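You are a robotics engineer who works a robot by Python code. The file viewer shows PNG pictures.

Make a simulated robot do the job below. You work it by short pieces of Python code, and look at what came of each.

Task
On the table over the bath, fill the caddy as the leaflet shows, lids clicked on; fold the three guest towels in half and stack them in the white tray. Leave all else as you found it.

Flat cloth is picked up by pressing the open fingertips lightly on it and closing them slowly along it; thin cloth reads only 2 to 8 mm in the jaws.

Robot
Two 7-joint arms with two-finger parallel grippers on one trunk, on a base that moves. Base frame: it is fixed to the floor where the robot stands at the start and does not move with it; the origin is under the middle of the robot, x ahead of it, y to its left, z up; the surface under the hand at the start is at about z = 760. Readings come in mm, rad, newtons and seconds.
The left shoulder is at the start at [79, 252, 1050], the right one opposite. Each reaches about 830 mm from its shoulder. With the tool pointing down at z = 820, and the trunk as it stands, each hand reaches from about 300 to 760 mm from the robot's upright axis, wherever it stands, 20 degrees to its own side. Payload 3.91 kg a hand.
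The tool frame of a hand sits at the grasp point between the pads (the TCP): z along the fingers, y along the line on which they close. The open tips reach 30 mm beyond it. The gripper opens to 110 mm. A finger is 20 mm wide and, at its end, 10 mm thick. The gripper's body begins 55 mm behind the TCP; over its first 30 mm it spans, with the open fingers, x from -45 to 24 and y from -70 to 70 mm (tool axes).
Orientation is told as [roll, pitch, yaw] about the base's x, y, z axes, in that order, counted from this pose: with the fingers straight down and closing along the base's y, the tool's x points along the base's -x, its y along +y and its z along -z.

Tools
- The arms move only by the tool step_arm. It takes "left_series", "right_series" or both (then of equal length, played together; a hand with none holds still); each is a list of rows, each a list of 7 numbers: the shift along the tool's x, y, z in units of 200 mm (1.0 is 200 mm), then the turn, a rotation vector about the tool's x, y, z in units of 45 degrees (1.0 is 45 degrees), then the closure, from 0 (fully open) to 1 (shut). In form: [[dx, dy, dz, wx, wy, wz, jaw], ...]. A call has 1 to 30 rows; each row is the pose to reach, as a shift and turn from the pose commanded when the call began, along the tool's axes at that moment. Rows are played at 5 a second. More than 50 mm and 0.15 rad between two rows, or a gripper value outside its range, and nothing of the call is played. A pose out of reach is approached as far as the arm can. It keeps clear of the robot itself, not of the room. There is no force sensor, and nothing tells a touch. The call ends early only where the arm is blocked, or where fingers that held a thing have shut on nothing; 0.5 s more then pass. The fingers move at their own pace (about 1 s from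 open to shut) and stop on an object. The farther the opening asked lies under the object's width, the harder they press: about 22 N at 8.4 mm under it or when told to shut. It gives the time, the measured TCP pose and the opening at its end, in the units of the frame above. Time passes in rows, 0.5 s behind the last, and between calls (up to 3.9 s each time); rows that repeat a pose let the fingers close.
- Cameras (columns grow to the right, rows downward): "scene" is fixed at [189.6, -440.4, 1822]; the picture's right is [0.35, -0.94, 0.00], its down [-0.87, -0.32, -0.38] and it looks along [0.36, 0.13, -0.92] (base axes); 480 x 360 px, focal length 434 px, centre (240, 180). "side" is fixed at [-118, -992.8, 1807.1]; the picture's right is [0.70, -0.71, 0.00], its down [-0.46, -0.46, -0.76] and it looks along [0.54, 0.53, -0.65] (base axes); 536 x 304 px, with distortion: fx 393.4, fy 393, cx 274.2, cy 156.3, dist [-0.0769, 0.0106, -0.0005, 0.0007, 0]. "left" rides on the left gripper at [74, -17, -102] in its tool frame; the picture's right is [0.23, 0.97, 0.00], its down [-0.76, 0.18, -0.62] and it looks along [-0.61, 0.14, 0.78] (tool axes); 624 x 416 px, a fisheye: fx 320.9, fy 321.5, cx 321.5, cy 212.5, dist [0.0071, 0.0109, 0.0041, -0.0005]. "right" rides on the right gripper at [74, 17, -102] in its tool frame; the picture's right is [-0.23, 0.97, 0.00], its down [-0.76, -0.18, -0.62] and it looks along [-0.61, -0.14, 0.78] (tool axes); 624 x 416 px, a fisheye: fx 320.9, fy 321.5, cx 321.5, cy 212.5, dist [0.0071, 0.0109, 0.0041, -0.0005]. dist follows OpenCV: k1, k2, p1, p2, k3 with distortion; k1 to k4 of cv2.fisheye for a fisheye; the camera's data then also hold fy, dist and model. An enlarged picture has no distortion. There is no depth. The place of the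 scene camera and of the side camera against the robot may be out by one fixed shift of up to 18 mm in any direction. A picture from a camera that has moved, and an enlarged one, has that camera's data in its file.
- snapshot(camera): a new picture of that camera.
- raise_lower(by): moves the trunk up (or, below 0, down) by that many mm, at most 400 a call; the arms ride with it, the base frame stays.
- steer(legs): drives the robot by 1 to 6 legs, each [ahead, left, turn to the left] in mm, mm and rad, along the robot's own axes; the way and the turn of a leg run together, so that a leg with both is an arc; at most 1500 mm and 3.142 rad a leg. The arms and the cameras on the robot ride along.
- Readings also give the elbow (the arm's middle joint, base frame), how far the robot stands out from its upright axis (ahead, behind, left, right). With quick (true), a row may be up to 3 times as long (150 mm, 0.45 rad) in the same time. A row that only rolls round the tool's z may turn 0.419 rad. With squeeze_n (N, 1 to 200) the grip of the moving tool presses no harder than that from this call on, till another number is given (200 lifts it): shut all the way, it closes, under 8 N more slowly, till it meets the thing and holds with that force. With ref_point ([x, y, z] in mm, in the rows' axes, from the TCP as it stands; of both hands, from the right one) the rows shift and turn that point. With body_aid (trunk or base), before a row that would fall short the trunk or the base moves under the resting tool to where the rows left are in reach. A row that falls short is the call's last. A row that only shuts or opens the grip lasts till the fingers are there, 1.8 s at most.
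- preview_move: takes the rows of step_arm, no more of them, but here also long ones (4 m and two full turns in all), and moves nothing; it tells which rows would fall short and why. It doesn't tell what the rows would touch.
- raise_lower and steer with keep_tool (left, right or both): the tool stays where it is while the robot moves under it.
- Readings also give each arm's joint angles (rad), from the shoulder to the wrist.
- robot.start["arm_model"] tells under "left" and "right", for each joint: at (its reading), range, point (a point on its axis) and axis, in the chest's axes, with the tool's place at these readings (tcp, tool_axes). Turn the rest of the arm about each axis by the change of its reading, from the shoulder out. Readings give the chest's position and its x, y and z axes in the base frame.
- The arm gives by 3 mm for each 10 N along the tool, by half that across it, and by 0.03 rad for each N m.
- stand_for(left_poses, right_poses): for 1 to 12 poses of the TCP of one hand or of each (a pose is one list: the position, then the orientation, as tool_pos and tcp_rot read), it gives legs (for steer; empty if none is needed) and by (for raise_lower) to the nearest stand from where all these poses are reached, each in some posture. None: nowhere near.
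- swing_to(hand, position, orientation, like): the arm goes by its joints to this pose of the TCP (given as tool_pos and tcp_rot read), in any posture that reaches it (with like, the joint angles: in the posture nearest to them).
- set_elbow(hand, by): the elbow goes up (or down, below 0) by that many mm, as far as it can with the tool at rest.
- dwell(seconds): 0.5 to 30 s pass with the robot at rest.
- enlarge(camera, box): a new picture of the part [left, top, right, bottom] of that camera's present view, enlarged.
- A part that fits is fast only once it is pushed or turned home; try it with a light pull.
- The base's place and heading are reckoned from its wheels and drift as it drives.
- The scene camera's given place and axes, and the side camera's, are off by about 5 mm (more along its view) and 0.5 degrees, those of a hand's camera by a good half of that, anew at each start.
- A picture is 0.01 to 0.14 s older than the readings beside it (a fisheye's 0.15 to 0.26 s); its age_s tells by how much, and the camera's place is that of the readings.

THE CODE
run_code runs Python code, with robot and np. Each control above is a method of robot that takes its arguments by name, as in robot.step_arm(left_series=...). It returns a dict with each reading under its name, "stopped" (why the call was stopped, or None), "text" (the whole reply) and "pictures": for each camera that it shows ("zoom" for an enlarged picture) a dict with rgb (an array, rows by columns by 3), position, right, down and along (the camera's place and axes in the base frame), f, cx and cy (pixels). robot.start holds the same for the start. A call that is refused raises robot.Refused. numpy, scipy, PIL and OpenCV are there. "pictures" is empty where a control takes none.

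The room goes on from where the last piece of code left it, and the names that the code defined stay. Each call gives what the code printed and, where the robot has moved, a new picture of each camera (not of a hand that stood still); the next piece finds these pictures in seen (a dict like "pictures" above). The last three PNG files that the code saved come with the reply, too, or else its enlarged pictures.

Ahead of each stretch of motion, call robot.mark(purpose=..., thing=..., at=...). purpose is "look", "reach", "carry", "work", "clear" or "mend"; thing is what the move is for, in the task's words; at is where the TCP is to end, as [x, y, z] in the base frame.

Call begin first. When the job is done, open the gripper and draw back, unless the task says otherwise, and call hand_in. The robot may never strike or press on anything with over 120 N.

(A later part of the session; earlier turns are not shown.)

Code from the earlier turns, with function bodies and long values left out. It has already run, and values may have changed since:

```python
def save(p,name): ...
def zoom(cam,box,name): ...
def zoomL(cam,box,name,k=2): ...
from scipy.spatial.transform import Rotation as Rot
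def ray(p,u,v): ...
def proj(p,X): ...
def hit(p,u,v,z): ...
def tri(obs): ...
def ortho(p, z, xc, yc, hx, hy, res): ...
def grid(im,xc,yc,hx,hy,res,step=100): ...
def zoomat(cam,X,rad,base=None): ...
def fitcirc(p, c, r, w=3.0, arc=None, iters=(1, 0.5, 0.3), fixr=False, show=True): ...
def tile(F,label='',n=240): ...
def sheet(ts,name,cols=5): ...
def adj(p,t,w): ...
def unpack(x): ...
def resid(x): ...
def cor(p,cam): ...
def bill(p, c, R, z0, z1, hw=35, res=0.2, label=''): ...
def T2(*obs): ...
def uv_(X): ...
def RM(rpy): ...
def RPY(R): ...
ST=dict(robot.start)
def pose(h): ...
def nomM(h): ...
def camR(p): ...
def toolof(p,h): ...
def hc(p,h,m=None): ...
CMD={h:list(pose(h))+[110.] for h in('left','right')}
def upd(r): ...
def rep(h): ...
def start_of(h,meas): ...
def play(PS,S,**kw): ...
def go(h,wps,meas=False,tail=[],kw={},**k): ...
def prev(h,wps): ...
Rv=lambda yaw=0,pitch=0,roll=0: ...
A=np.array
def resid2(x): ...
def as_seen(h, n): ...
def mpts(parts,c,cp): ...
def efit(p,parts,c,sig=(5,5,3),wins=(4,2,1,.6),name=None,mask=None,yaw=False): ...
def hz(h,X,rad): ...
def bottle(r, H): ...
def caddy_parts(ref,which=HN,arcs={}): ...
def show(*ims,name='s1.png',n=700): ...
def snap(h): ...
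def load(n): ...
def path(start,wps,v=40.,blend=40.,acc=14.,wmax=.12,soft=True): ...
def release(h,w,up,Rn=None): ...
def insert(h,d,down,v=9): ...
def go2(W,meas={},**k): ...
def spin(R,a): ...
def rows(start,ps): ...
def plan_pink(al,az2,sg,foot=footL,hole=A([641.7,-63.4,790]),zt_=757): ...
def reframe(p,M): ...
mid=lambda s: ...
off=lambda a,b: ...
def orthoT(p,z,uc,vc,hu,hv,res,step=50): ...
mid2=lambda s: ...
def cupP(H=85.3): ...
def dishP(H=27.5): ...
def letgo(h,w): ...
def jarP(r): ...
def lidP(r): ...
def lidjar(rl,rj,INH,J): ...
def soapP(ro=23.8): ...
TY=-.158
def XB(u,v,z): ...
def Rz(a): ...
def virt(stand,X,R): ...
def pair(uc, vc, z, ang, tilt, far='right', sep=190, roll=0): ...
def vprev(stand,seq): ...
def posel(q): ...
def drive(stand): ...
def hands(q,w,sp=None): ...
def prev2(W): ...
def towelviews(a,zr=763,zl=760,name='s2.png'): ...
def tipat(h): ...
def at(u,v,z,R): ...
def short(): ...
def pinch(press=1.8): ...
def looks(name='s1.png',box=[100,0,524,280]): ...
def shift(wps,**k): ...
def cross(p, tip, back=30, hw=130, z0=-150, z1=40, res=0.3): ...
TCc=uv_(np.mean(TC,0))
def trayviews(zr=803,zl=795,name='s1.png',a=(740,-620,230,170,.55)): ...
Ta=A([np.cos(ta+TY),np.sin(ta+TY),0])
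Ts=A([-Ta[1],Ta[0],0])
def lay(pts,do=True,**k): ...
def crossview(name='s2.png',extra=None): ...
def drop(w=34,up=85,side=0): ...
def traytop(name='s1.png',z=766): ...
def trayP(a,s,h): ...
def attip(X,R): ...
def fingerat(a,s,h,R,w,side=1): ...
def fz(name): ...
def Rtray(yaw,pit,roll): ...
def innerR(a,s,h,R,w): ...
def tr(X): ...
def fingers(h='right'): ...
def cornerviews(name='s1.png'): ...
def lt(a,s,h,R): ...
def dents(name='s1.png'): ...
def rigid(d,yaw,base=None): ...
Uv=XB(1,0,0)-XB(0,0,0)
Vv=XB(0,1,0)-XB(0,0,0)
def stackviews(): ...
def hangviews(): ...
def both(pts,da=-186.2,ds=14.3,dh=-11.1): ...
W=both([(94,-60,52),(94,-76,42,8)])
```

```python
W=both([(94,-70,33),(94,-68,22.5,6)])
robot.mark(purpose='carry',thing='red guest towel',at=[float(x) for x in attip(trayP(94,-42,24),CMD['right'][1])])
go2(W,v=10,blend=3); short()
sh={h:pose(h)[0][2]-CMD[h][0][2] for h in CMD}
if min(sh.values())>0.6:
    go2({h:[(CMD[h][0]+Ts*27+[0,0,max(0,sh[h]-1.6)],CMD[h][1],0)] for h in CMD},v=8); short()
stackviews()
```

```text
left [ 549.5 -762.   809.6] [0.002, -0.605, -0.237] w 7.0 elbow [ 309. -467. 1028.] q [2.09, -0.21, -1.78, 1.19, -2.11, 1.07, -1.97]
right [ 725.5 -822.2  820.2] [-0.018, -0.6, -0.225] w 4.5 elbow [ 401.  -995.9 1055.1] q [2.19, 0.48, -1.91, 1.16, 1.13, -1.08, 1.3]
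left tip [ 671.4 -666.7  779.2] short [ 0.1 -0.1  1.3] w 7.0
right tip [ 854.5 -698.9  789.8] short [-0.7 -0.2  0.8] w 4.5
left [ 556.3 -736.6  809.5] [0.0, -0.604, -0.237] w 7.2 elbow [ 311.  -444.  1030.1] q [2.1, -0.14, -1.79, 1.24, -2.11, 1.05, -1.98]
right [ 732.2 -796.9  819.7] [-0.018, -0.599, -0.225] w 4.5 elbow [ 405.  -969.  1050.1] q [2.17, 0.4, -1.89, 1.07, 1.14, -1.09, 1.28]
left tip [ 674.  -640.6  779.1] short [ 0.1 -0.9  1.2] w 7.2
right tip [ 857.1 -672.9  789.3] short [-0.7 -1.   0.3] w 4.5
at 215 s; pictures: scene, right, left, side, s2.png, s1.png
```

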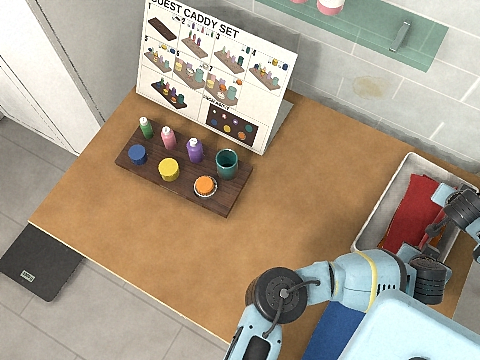

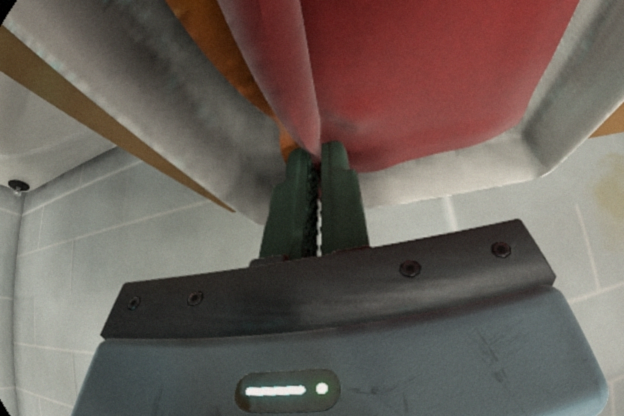

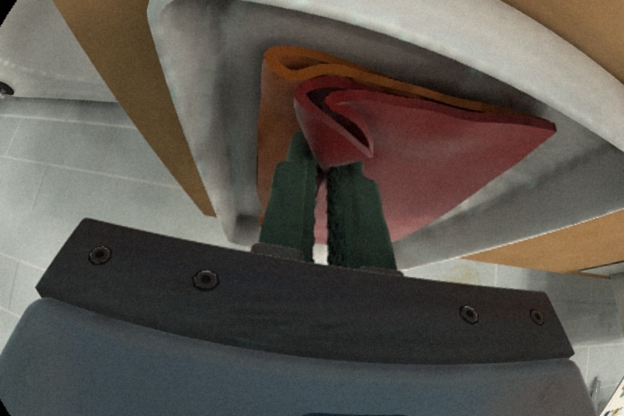

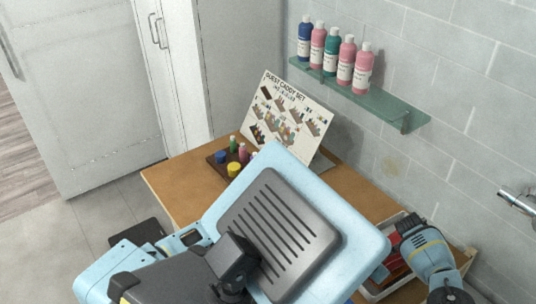

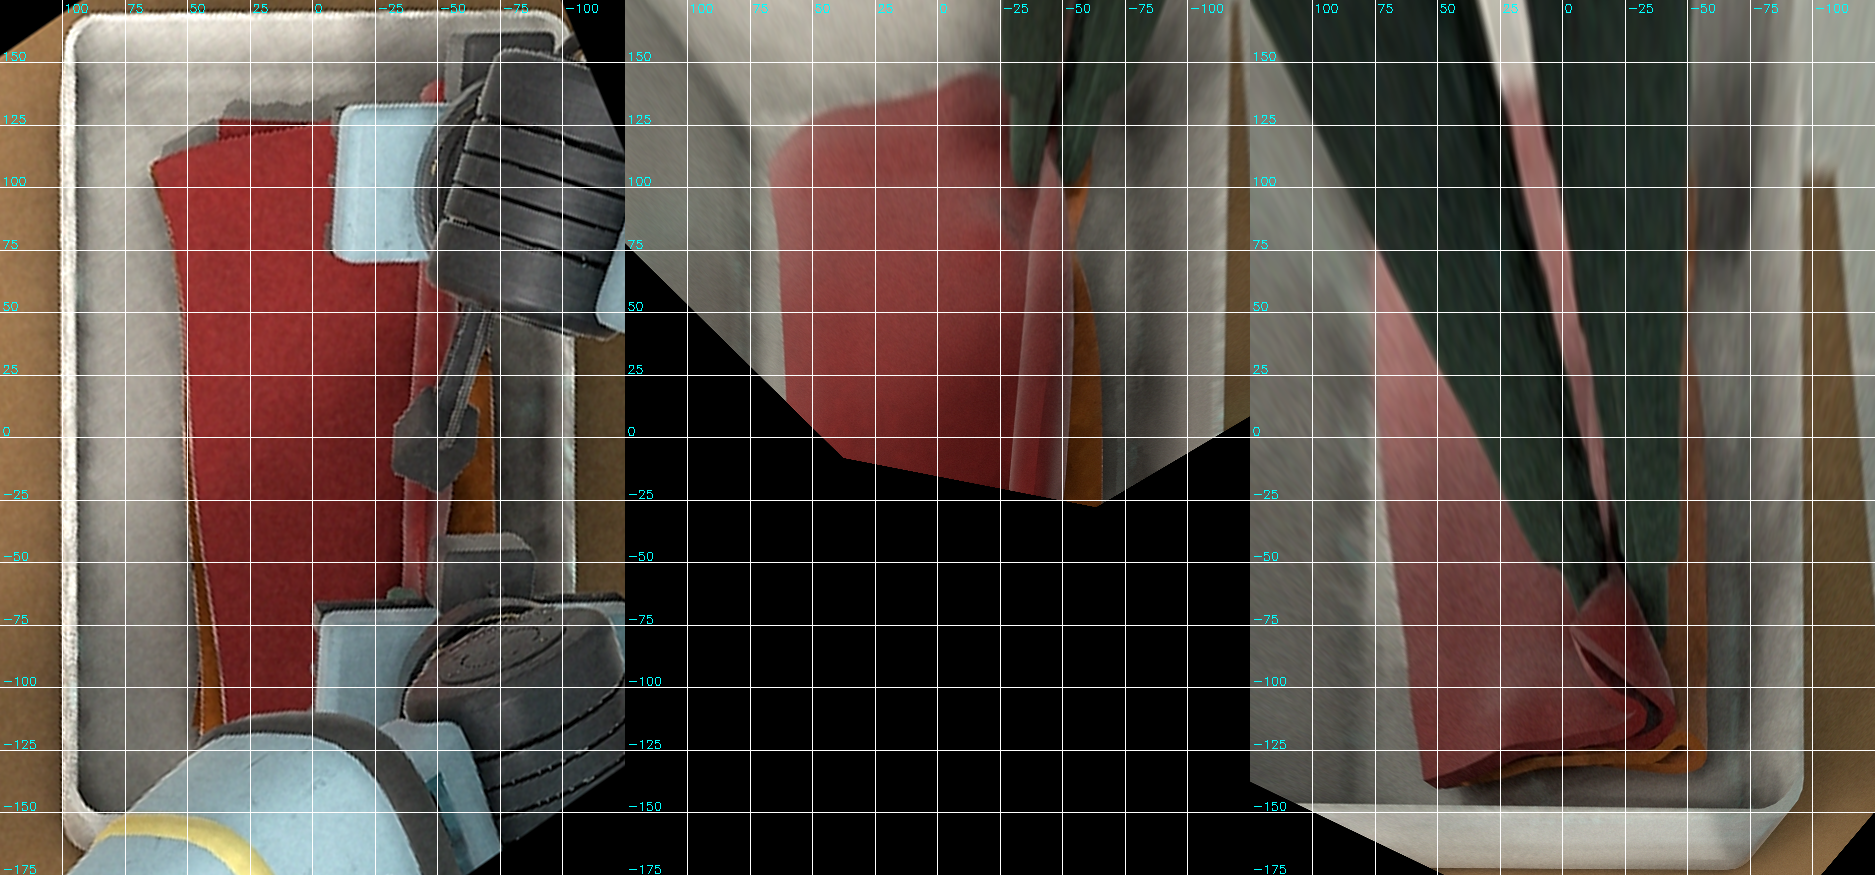

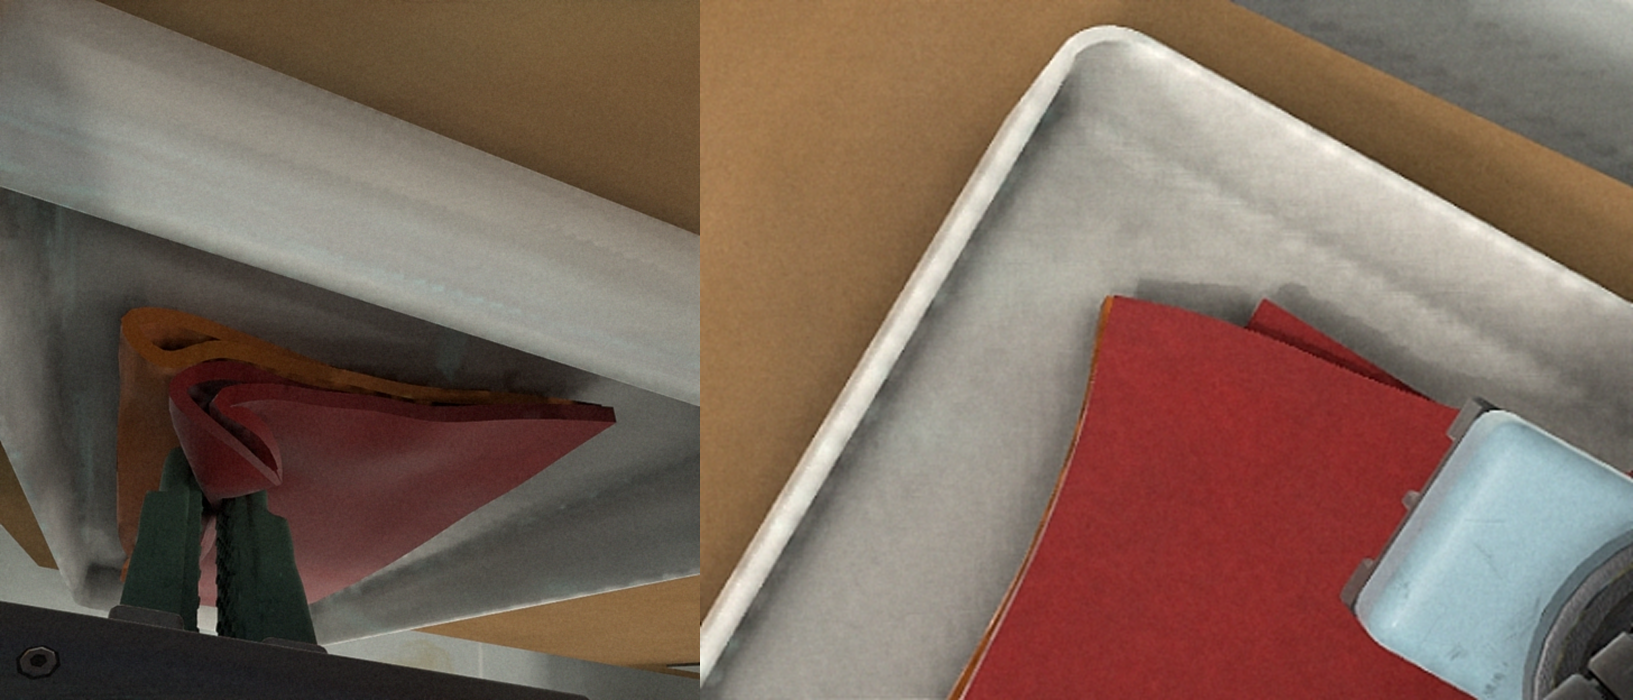

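```python
def bothw(pts):
    W=both([p[:3] for p in pts])
    return {h:[(w[0],w[1],p[3])+tuple(p[4:]) for w,p in zip(W[h],pts)] for h in W}
W=bothw([(94,-54,32,0)]); W2=bothw([(94,-55,33,20),(94,-55,33,20)]); W3=bothw([(94,-72,47,20,10),(88,-72,80,34),(70,-66,112,54)])
prev2(W3)
robot.mark(purpose='clear',thing='red guest towel',at=[float(x) for x in W3['right'][-1][0]])
S={h:tuple(CMD[h]) for h in CMD}
PS={h:path(S[h],W[h],v=8)+[W2[h][0]]+path(W2[h][0],W3[h],v=24,blend=12) for h in CMD}
play(PS,S); short(); traytop(name='s1.png',z=780)
```

```text
every row is in reach
left [ 526.8 -754.9  898.7] [-0.005, -0.598, -0.232] w 53.9 elbow [ 309.9 -443.  1080.9] q [2.25, -0.13, -1.68, 1.36, -2.0, 1.21, -1.95]
right [ 703.3 -814.   908.9] [-0.018, -0.597, -0.224] w 53.9 elbow [  393.  -1013.   1103.9] q [2.35, 0.53, -1.87, 1.31, 1.21, -1.23, 1.3]
left tip [ 647.6 -663.4  868.3] short [ 0.1 -1.   0.9] w 53.9
right tip [ 831.2 -694.3  878.5] short [-0.1  0.1 -0. ] w 53.9
at 218 s; pictures: scene, right, left, side, s1.png
```

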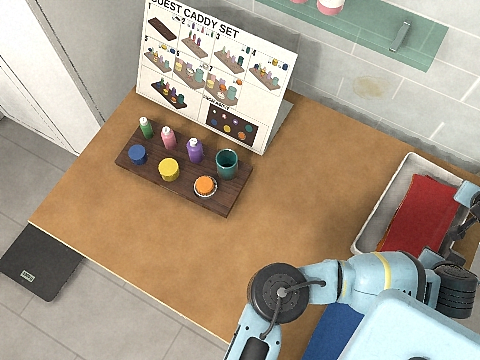

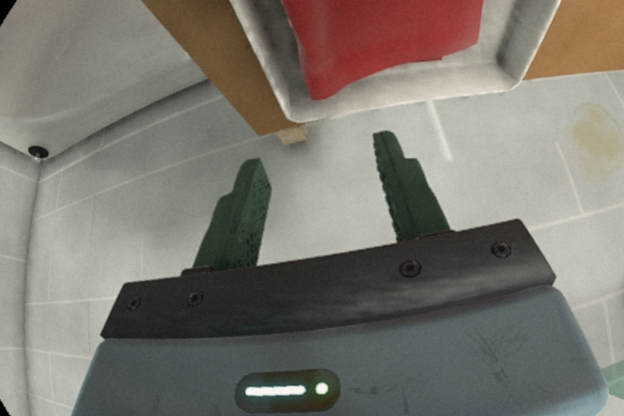

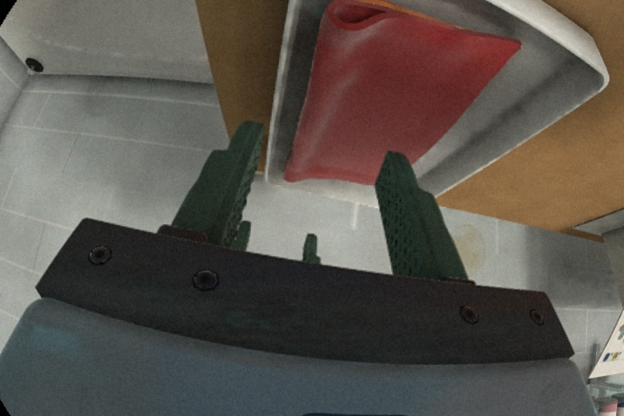

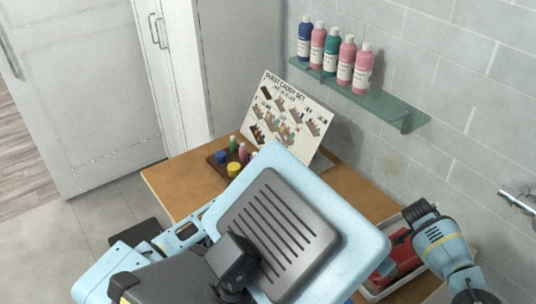

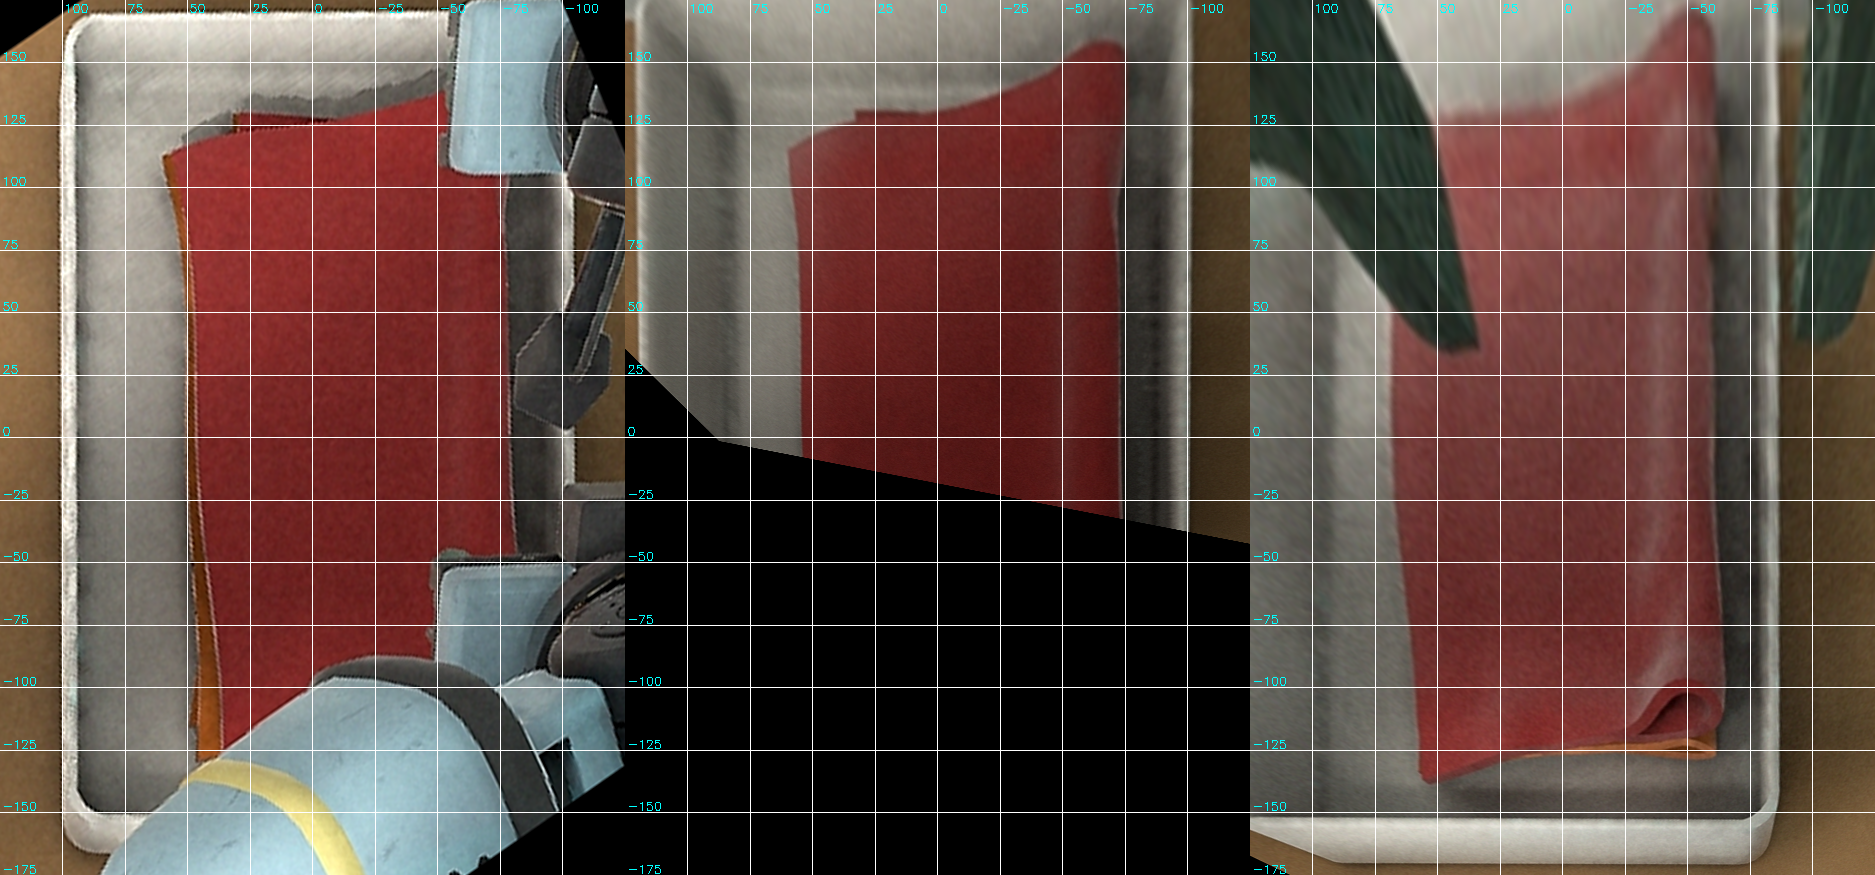

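```python
def bluepair(z):
    R=Rv(TY+0.03,-.6)
    return {'right':(at(528,-634,z+10,R),R),'left':(at(342,-622,z,R),R)}
for st in [(20,-695,20),(0,-695,20),(-30,-695,20),(-60,-695,20),(-90,-695,20),(-60,-660,20),(-30,-730,20),(0,-740,20),(0,-695,30),(-30,-695,28),(30,-740,28)]:
    print(st,vprev(st,[bluepair(790),bluepair(756),bluepair(930)])[:200])
```

```text
(20, -695, 20) left hand would fall short: row 4 (row 4: the arm would meet the robot's body; short by 105.0 mm and 0.0 rad; the last pose is in reach with the trunk moved by 100.0 mm; )
(0, -695, 20) left hand would fall short: row 4 (row 4: the arm would meet the robot's body; short by 76.0 mm and 0.0 rad; the last pose is in reach with the trunk moved by 100.0 mm; )
(-30, -695, 20) left hand would fall short: row 4 (row 4: the arm would meet the robot's body; short by 34.0 mm and 0.0 rad; the last pose is in reach with the trunk moved by -50.0 mm; )
(-60, -695, 20) every row is in reach
(-90, -695, 20) every row is in reach
(-60, -660, 20) every row is in reach
(-30, -730, 20) every row is in reach
(0, -740, 20) left hand would fall short: row 4 (row 4: the arm would meet the robot's body; short by 53.0 mm and 0.0 rad; the last pose is in reach with the trunk moved by 50.0 mm; )
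(0, -695, 30) left hand would fall short: row 4 (row 4: the arm would meet the robot's body; short by 86.0 mm and 0.0 rad; the last pose is in reach with the trunk moved by 100.0 mm; )
(-30, -695, 28) left hand would fall short: row 4 (row 4: the arm would meet the robot's body; short by 44.0 mm and 0.0 rad; the last pose is in reach with the trunk moved by 50.0 mm; )
(30, -740, 28) left hand would fall short: row 4 (row 4: the arm would meet the robot's body; short by 91.0 mm and 0.0 rad; the last pose is in reach with the trunk moved by 100.0 mm; )
at 218 s; pictures: scene, side
```

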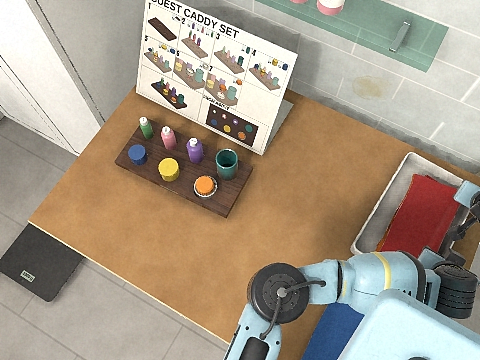

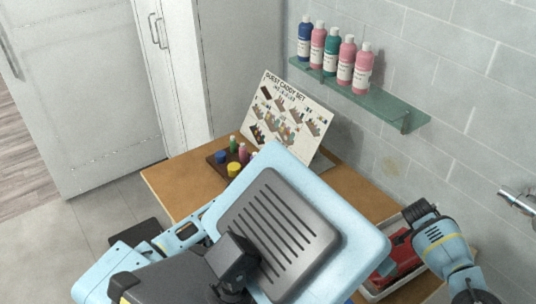

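```python
def rpy(R): return [float(x) for x in Rot.from_matrix(R@np.linalg.inv(RM([0,0,0]))).as_euler('xyz')]
print(rpy(CMD['right'][1]),ST['right_tcp_rot'])
def sf(du,dv=0):
    L=[[float(x) for x in bluepair(z)['left'][0]+Uv*du+Vv*dv]+rpy(bluepair(z)['left'][1]) for z in(756,930)]
    Rr_=[[float(x) for x in bluepair(z)['right'][0]+Uv*du+Vv*dv]+rpy(bluepair(z)['right'][1]) for z in(756,930)]
    r=robot.stand_for(left_poses=L,right_poses=Rr_)
    x,y,h=ST['robot x, y, heading']; P=A([x,y,0.])
    for l in (r.get('legs') or []):
        P=P+Rz(h+l[2]/2)@A([l[0],l[1],0])*(1 if abs(l[2])<1e-3 else np.sin(l[2]/2)/(l[2]/2)); h+=l[2]
    print(du,dv,'legs',r.get('legs'),'by',r.get('by'),'->',uv_(P),np.degrees(h-TY).round(0))
for du in(0,-60,-120,-200,-300): sf(du)
print(ST['stands out'])
```

```text
[-0.020999999999999963, -0.599, -0.22000000000000003] [-0.018, -0.597, -0.224]
0 0 legs [] by 200.0 -> [  56.  -695.2    0. ] 20.0
-60 0 legs [] by 200.0 -> [  56.  -695.2    0. ] 20.0
-120 0 legs [[-75.0, 75.0, 0.0]] by 200.0 -> [ -40.2 -650.4    0. ] 20.0
-200 0 legs [[-150.0, 225.0, 0.0], [0.0, 0.0, -0.262]] by 200.0 -> [-162.1 -535.2    0. ] 5.0
-300 0 legs [[-225.0, 225.0, 0.0]] by 200.0 -> [-232.5 -560.9    0. ] 20.0
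[750.0, 310.0, 310.0, 480.0]
at 218 s; pictures: scene, side
```

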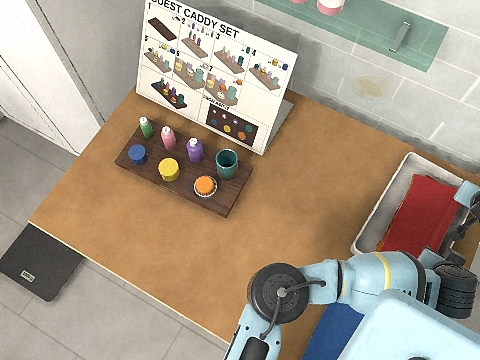

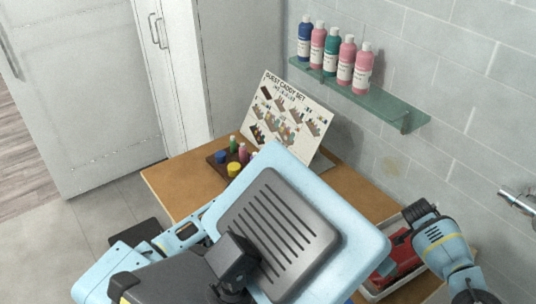

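```python
for st in [(-50,-645,20),(-60,-635,20),(-75,-625,20),(-90,-610,20),(-110,-600,20),(-75,-640,20),(-75,-625,12)]:
    print(st,vprev(st,[bluepair(850),bluepair(790),bluepair(756),bluepair(850),bluepair(940)])[:160])
for du,dv in((-150,0),(-150,-40),(-170,-80),(-120,-80),(-200,-150)): sf(du,dv)
```

```text
(-50, -645, 20) left hand would fall short: row 6 (row 6: the arm would meet the robot's body; short by 41.0 mm and 0.0 rad; another posture of the arm reaches the last pose; )
(-60, -635, 20) every row is in reach
(-75, -625, 20) every row is in reach
(-90, -610, 20) every row is in reach
(-110, -600, 20) every row is in reach
(-75, -640, 20) every row is in reach
(-75, -625, 12) every row is in reach
-150 0 legs [[-75.0, 150.0, 0.0], [0.0, 0.0, -0.262]] by 200.0 -> [ -65.9 -580.     0. ] 5.0
-150 -40 legs [[-75.0, 150.0, 0.0], [0.0, 0.0, -0.262]] by 200.0 -> [ -65.9 -580.     0. ] 5.0
-170 -80 legs [[-75.0, 150.0, 0.0], [0.0, 0.0, -0.524]] by 200.0 -> [ -65.9 -580.     0. ] -10.0
-120 -80 legs [[-75.0, 75.0, 0.0], [0.0, 0.0, -0.262]] by 200.0 -> [ -40.2 -650.4    0. ] 5.0
-200 -150 legs [[-75.0, 75.0, 0.0], [0.0, 0.0, -1.047]] by 200.0 -> [ -40.2 -650.4    0. ] -40.0
at 218 s; pictures: scene, side
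```

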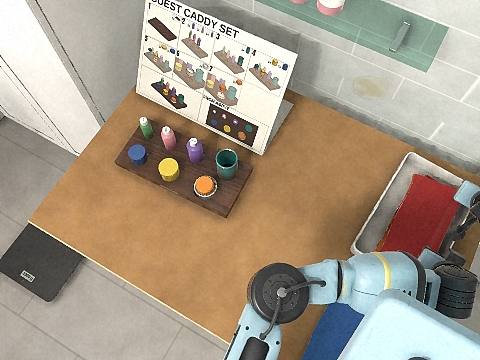

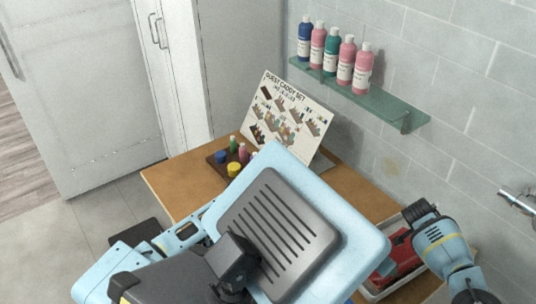

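```python
for z in(756,800,860,930):
    q=bluepair(z); t=robot.preview_move(**{h+'_series':rows(CMD[h],[(*q[h],54)]) for h in CMD})['text']; print(z,t[:420].replace('\n',' '))
# how far back can the pair come at the present trunk height
for du in(160,130,100,70):
    W={h:[(bluepair(z)[h][0]+Uv*du,bluepair(z)[h][1],54) for z in(860,940)] for h in CMD}
    print(du,robot.preview_move(**{h+'_series':rows(CMD[h],W[h]) for h in CMD})['text'][:130].replace('\n',' '))
```

```text
756 every row is in reach
800 left hand would fall short: row 1 (row 1: the arm would meet the robot's body; short by 24.0 mm and 0.0 rad; the last pose is in reach with the trunk moved by 50.0 mm; with body_aid the robot looks for a place from which the rows are in reach)
860 left hand would fall short: row 1 (row 1: the arm would meet the robot's body; short by 65.0 mm and 0.017 rad; the last pose is in reach with the trunk moved by 100.0 mm; with body_aid the robot looks for a place from which the rows are in reach)
930 left hand would fall short: row 1 (row 1: the arm would meet the robot's body; short by 97.0 mm and 0.035 rad; the last pose is in reach with the trunk moved by 150.0 mm; with body_aid the robot looks for a place from which the rows are in reach)
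160 every row is in reach
130 every row is in reach
100 every row is in reach
70 left hand would fall short: row 2 (row 2: the arm would meet the robot's body; short by 66.0 mm and 0.0 rad; the last pose is in r
at 218 s; pictures: scene, side
```

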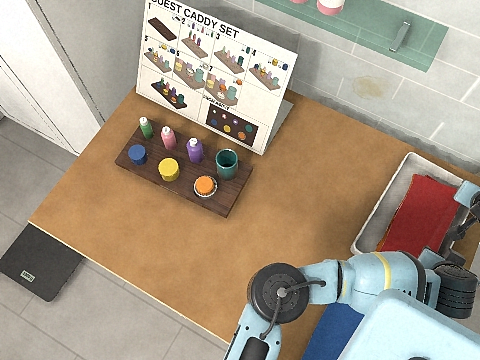

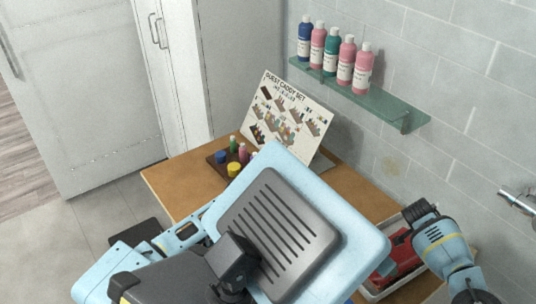

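```python
q=bluepair(862)
robot.mark(purpose='reach',thing='blue guest towel',at=[float(x) for x in bluepair(758)['right'][0]])
go2({h:[(q[h][0]+Uv*95,q[h][1],54)] for h in CMD},v=36)
r=robot.raise_lower(by=160,keep_tool='both'); upd(r); print(r['stopped']); short()
for h in CMD: CMD[h]=[*pose(h),54.]
print(ST['trunk travel left (down, up)'],ST['chest position'])
prev2({h:[(*bluepair(z)[h],54) for z in(790,756,860,935)]+[(bluepair(935)[h][0]+Uv*du,bluepair(935)[h][1],54) for du in(100,150,200,250,300)] for h in CMD})
towelviews((432,-639,180,170,.45),zr=769,zl=759,name='s1.png')
```

```text
left [ 325.2 -682.   892.6] [-0.003, -0.604, -0.127] w 53.9 elbow [ 304.  -375.9 1100. ] q [2.3, 0.07, -1.68, 2.23, -2.09, 1.57, -1.26]
right [ 507.2 -723.1  902.5] [0.0, -0.602, -0.129] w 53.9 elbow [  388.9 -1010.2  1126. ] q [2.42, 0.52, -1.86, 2.02, 1.14, -1.48, 1.86]
None
left tip [ 436.9 -622.1  861.2] short [-0.2 -0.1 -0.8] w 53.9
right tip [ 622.7 -634.2  871.3] short [-0.2 -0.2 -0.7] w 53.9
[-473.0, 41.0] [-34.6, -691.1, 1222.4]
every row is in reach
at 224 s; pictures: scene, right, left, side, s1.png
```

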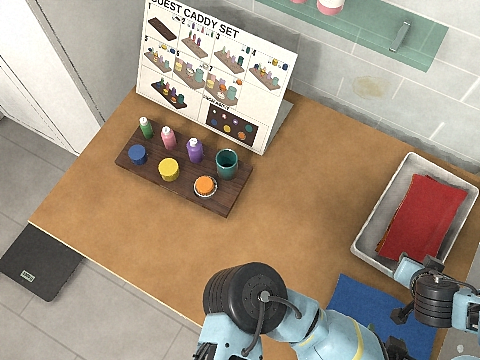

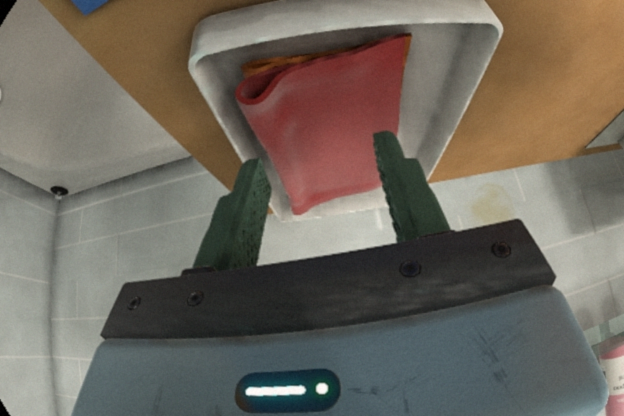

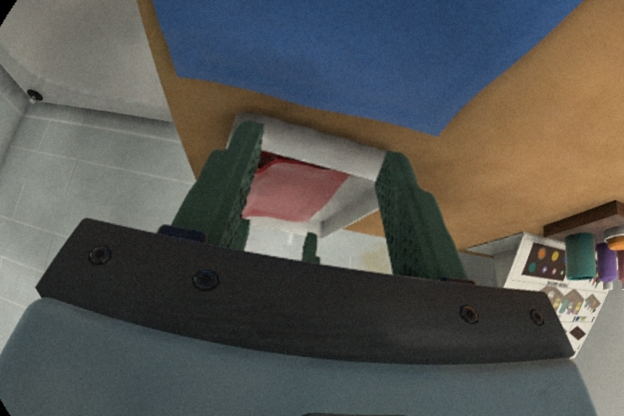

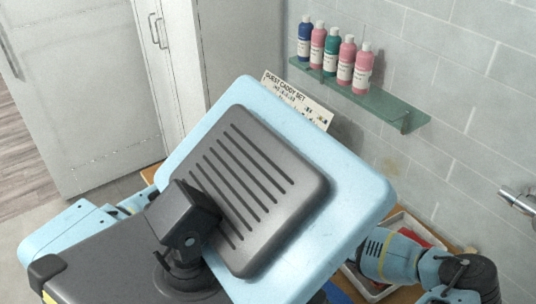

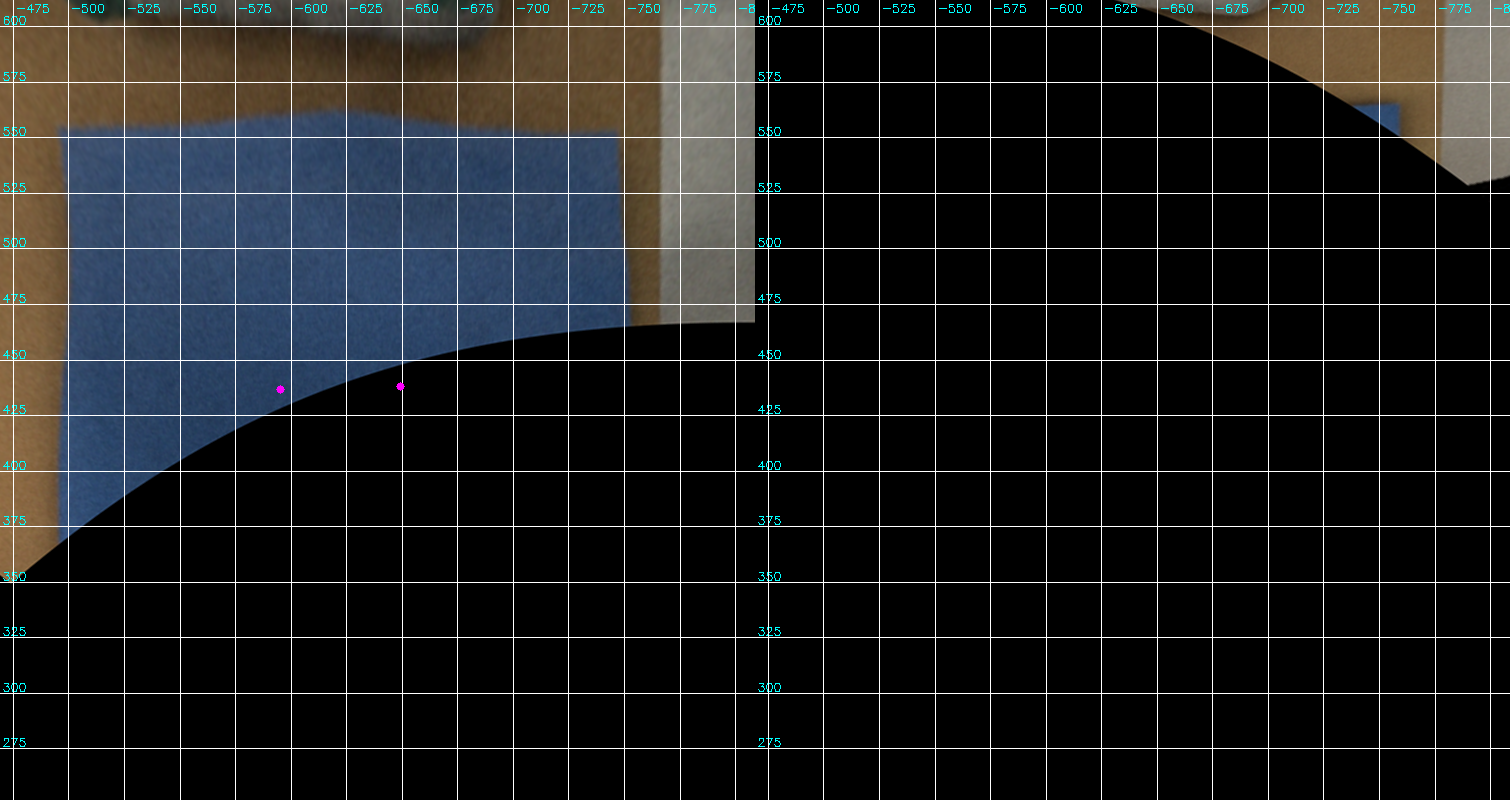

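```python
pc=cor(zoomat('scene',XB(765,-620,770),170),'scene')
q=reframe(pc,np.c_[Ta,Ts,[0,0,1]]); c=XB(TCc[0],TCc[1],0); a=(c@Ta,c@Ts,165,115,.36)
im=grid(ortho(q,778,*a),0,0,*a[2:],step=25)
b=robot.enlarge(camera='right',box=[225,15,430,130])['pictures']['zoom']['rgb']
show(im,b,name='s1.png',n=916)
```

```text
at 224 s; pictures: s1.png
```

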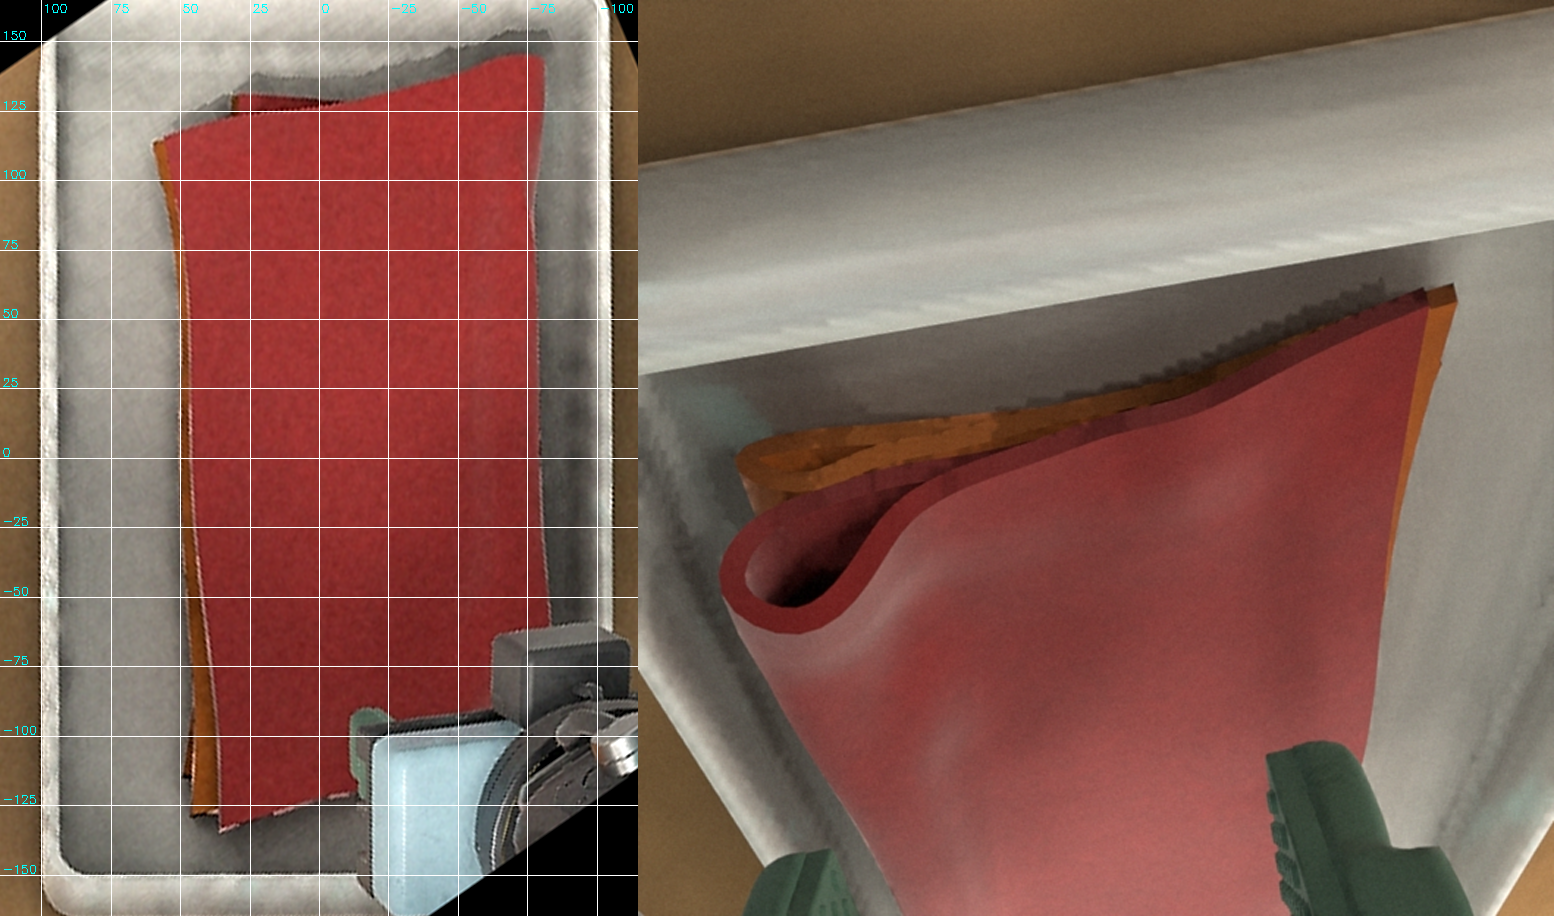

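```python
R0=Rv(TY+0.035,-.6)
W={'right':[(at(527,-622,796,R0),R0,54)],'left':[(at(341,-620,784,R0),R0,54)]}
prev2(W)
go2(W,v=30); short()
towelviews((432,-639,180,170,.45),zr=769,zl=759,name='s1.png')
```

```text
every row is in reach
right [ 414.5 -696.   826.9] [0.003, -0.601, -0.127] w 53.9 elbow [ 359.9 -933.2 1156.9] q [1.72, 0.26, -2.17, 1.82, 0.69, -1.33, 2.24]
left [ 230.8 -665.   815.8] [-0.002, -0.6, -0.124] w 53.9 elbow [ 254. -415. 1122.] q [1.63, -0.04, -2.29, 2.08, -2.71, 1.44, -0.94]
left tip [ 341.2 -620.2  785.4] short [ 0.2 -0.1  1.4] w 53.9
right tip [ 527.6 -621.8  796.5] short [0.6 0.1 0.5] w 53.9
at 226 s; pictures: scene, right, left, side, s1.png
```

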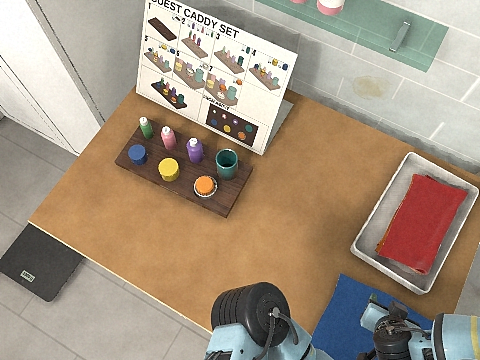

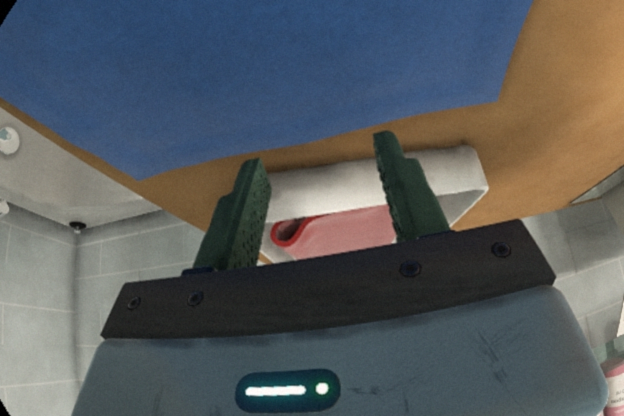

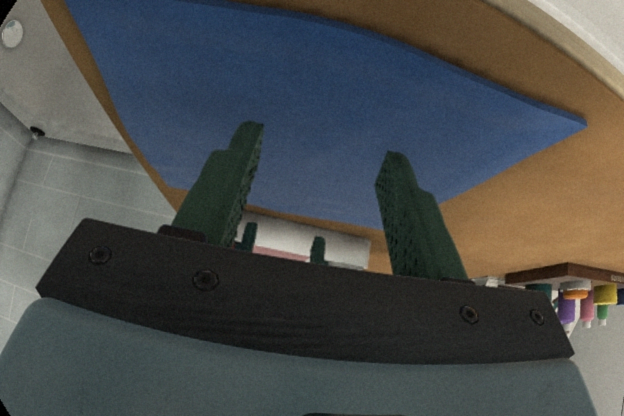

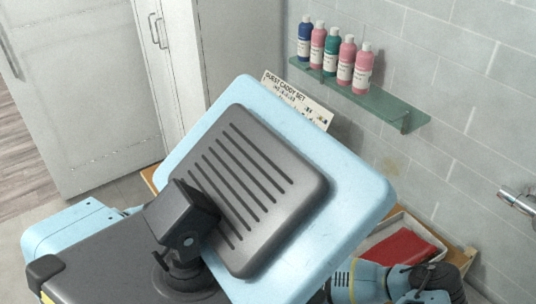

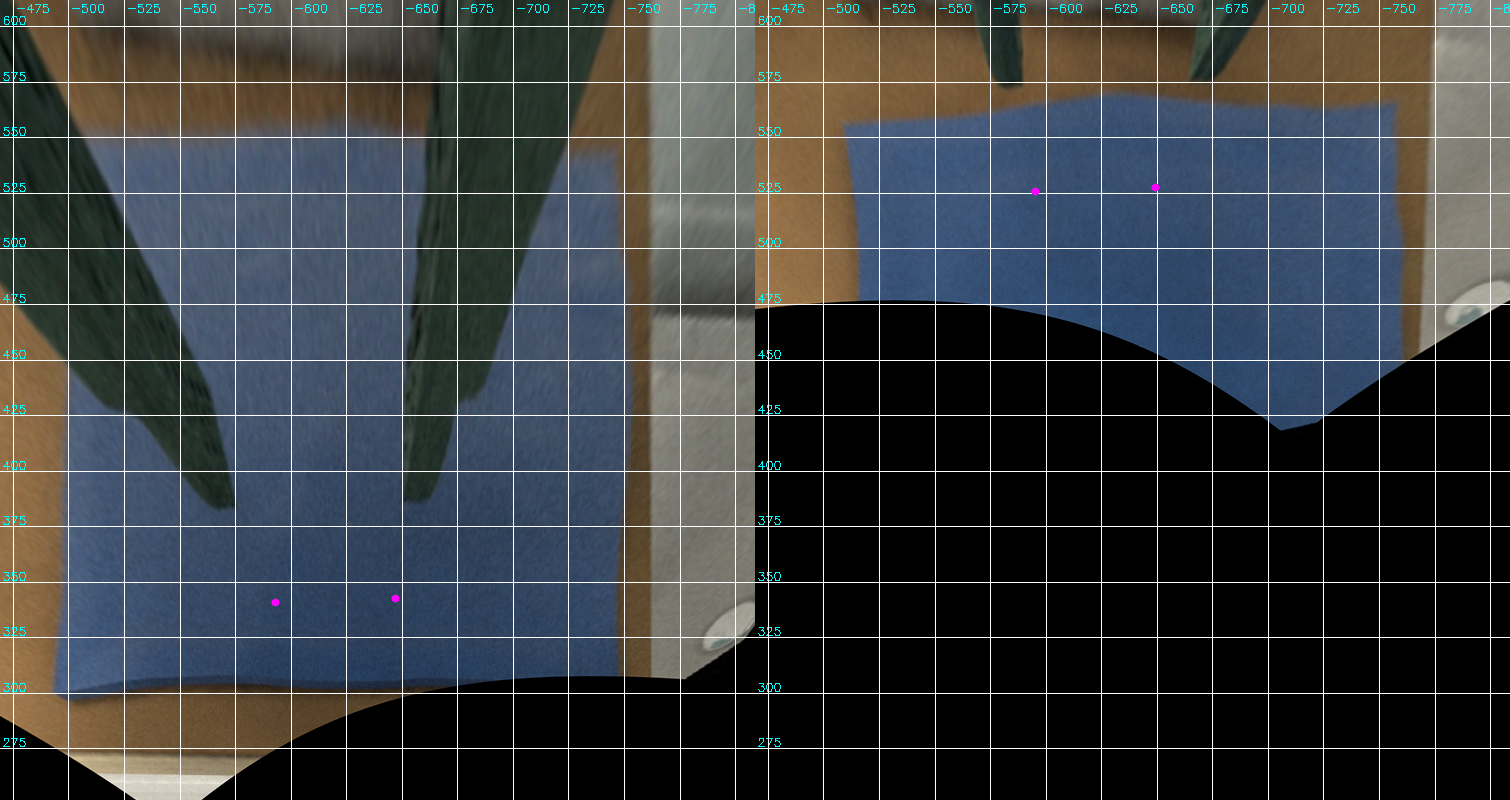

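```python
R0r=Rot.from_rotvec(A([np.cos(TY),np.sin(TY),0])*-0.014).as_matrix()@R0
W={'right':[(at(526,-623,775,R0r),R0r,54),(at(526,-623,764.5,R0r),R0r,54,5)],'left':[(at(341,-619,766,R0),R0,54),(at(341,-619,755.5,R0),R0,54,5)]}
robot.mark(purpose='reach',thing='blue guest towel',at=[float(x) for x in W['right'][-1][0]])
go2(W,v=12,blend=2); short(); dents('s2.png')
sh={h:pose(h)[0][2]-CMD[h][0][2] for h in CMD}
if sh['right']>2 and sh['left']>2.6:
    robot.mark(purpose='work',thing='blue guest towel',at=[float(x) for x in CMD['right'][0]])
    pinch(press=2.6)
    towelviews((432,-639,180,170,.45),zr=tipat('right')[2],zl=tipat('left')[2],name='s1.png')
```

```text
right [ 413.4 -696.6  797.7] [-0.021, -0.607, -0.114] w 53.9 elbow [ 354.  -925.1 1135.1] q [1.66, 0.23, -2.19, 1.74, 0.65, -1.31, 2.24]
left [ 230.8 -664.7  789.6] [0.003, -0.606, -0.128] w 53.9 elbow [ 248.9 -419.  1106. ] q [1.58, -0.05, -2.33, 2.01, -2.76, 1.41, -0.93]
left tip [ 341.4 -619.7  759.2] short [ 0.1 -0.8  3.7] w 53.9
right tip [ 526.8 -623.1  767.4] short [ 0.5 -0.1  2.8] w 53.9
left [ 231.5 -664.6  789.6] [-0.005, -0.604, -0.119] w 10.2 elbow [ 249.1 -418.1 1105.9] q [1.57, -0.05, -2.33, 2.01, -2.76, 1.4, -0.93]
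right [ 413.3 -695.8  797.9] [-0.016, -0.606, -0.112] w 8.5 elbow [ 354.7 -923.9 1138. ] q [1.66, 0.23, -2.2, 1.74, 0.65, -1.3, 2.24]
left tip [ 342.  -619.7  759.2] short [ 0.8 -0.7  2.6] w 10.2
right tip [ 526.5 -622.2  767.5] short [0.4 0.7 2.8] w 8.5
at 231 s; pictures: scene, right, left, side, s2.png, s1.png
```

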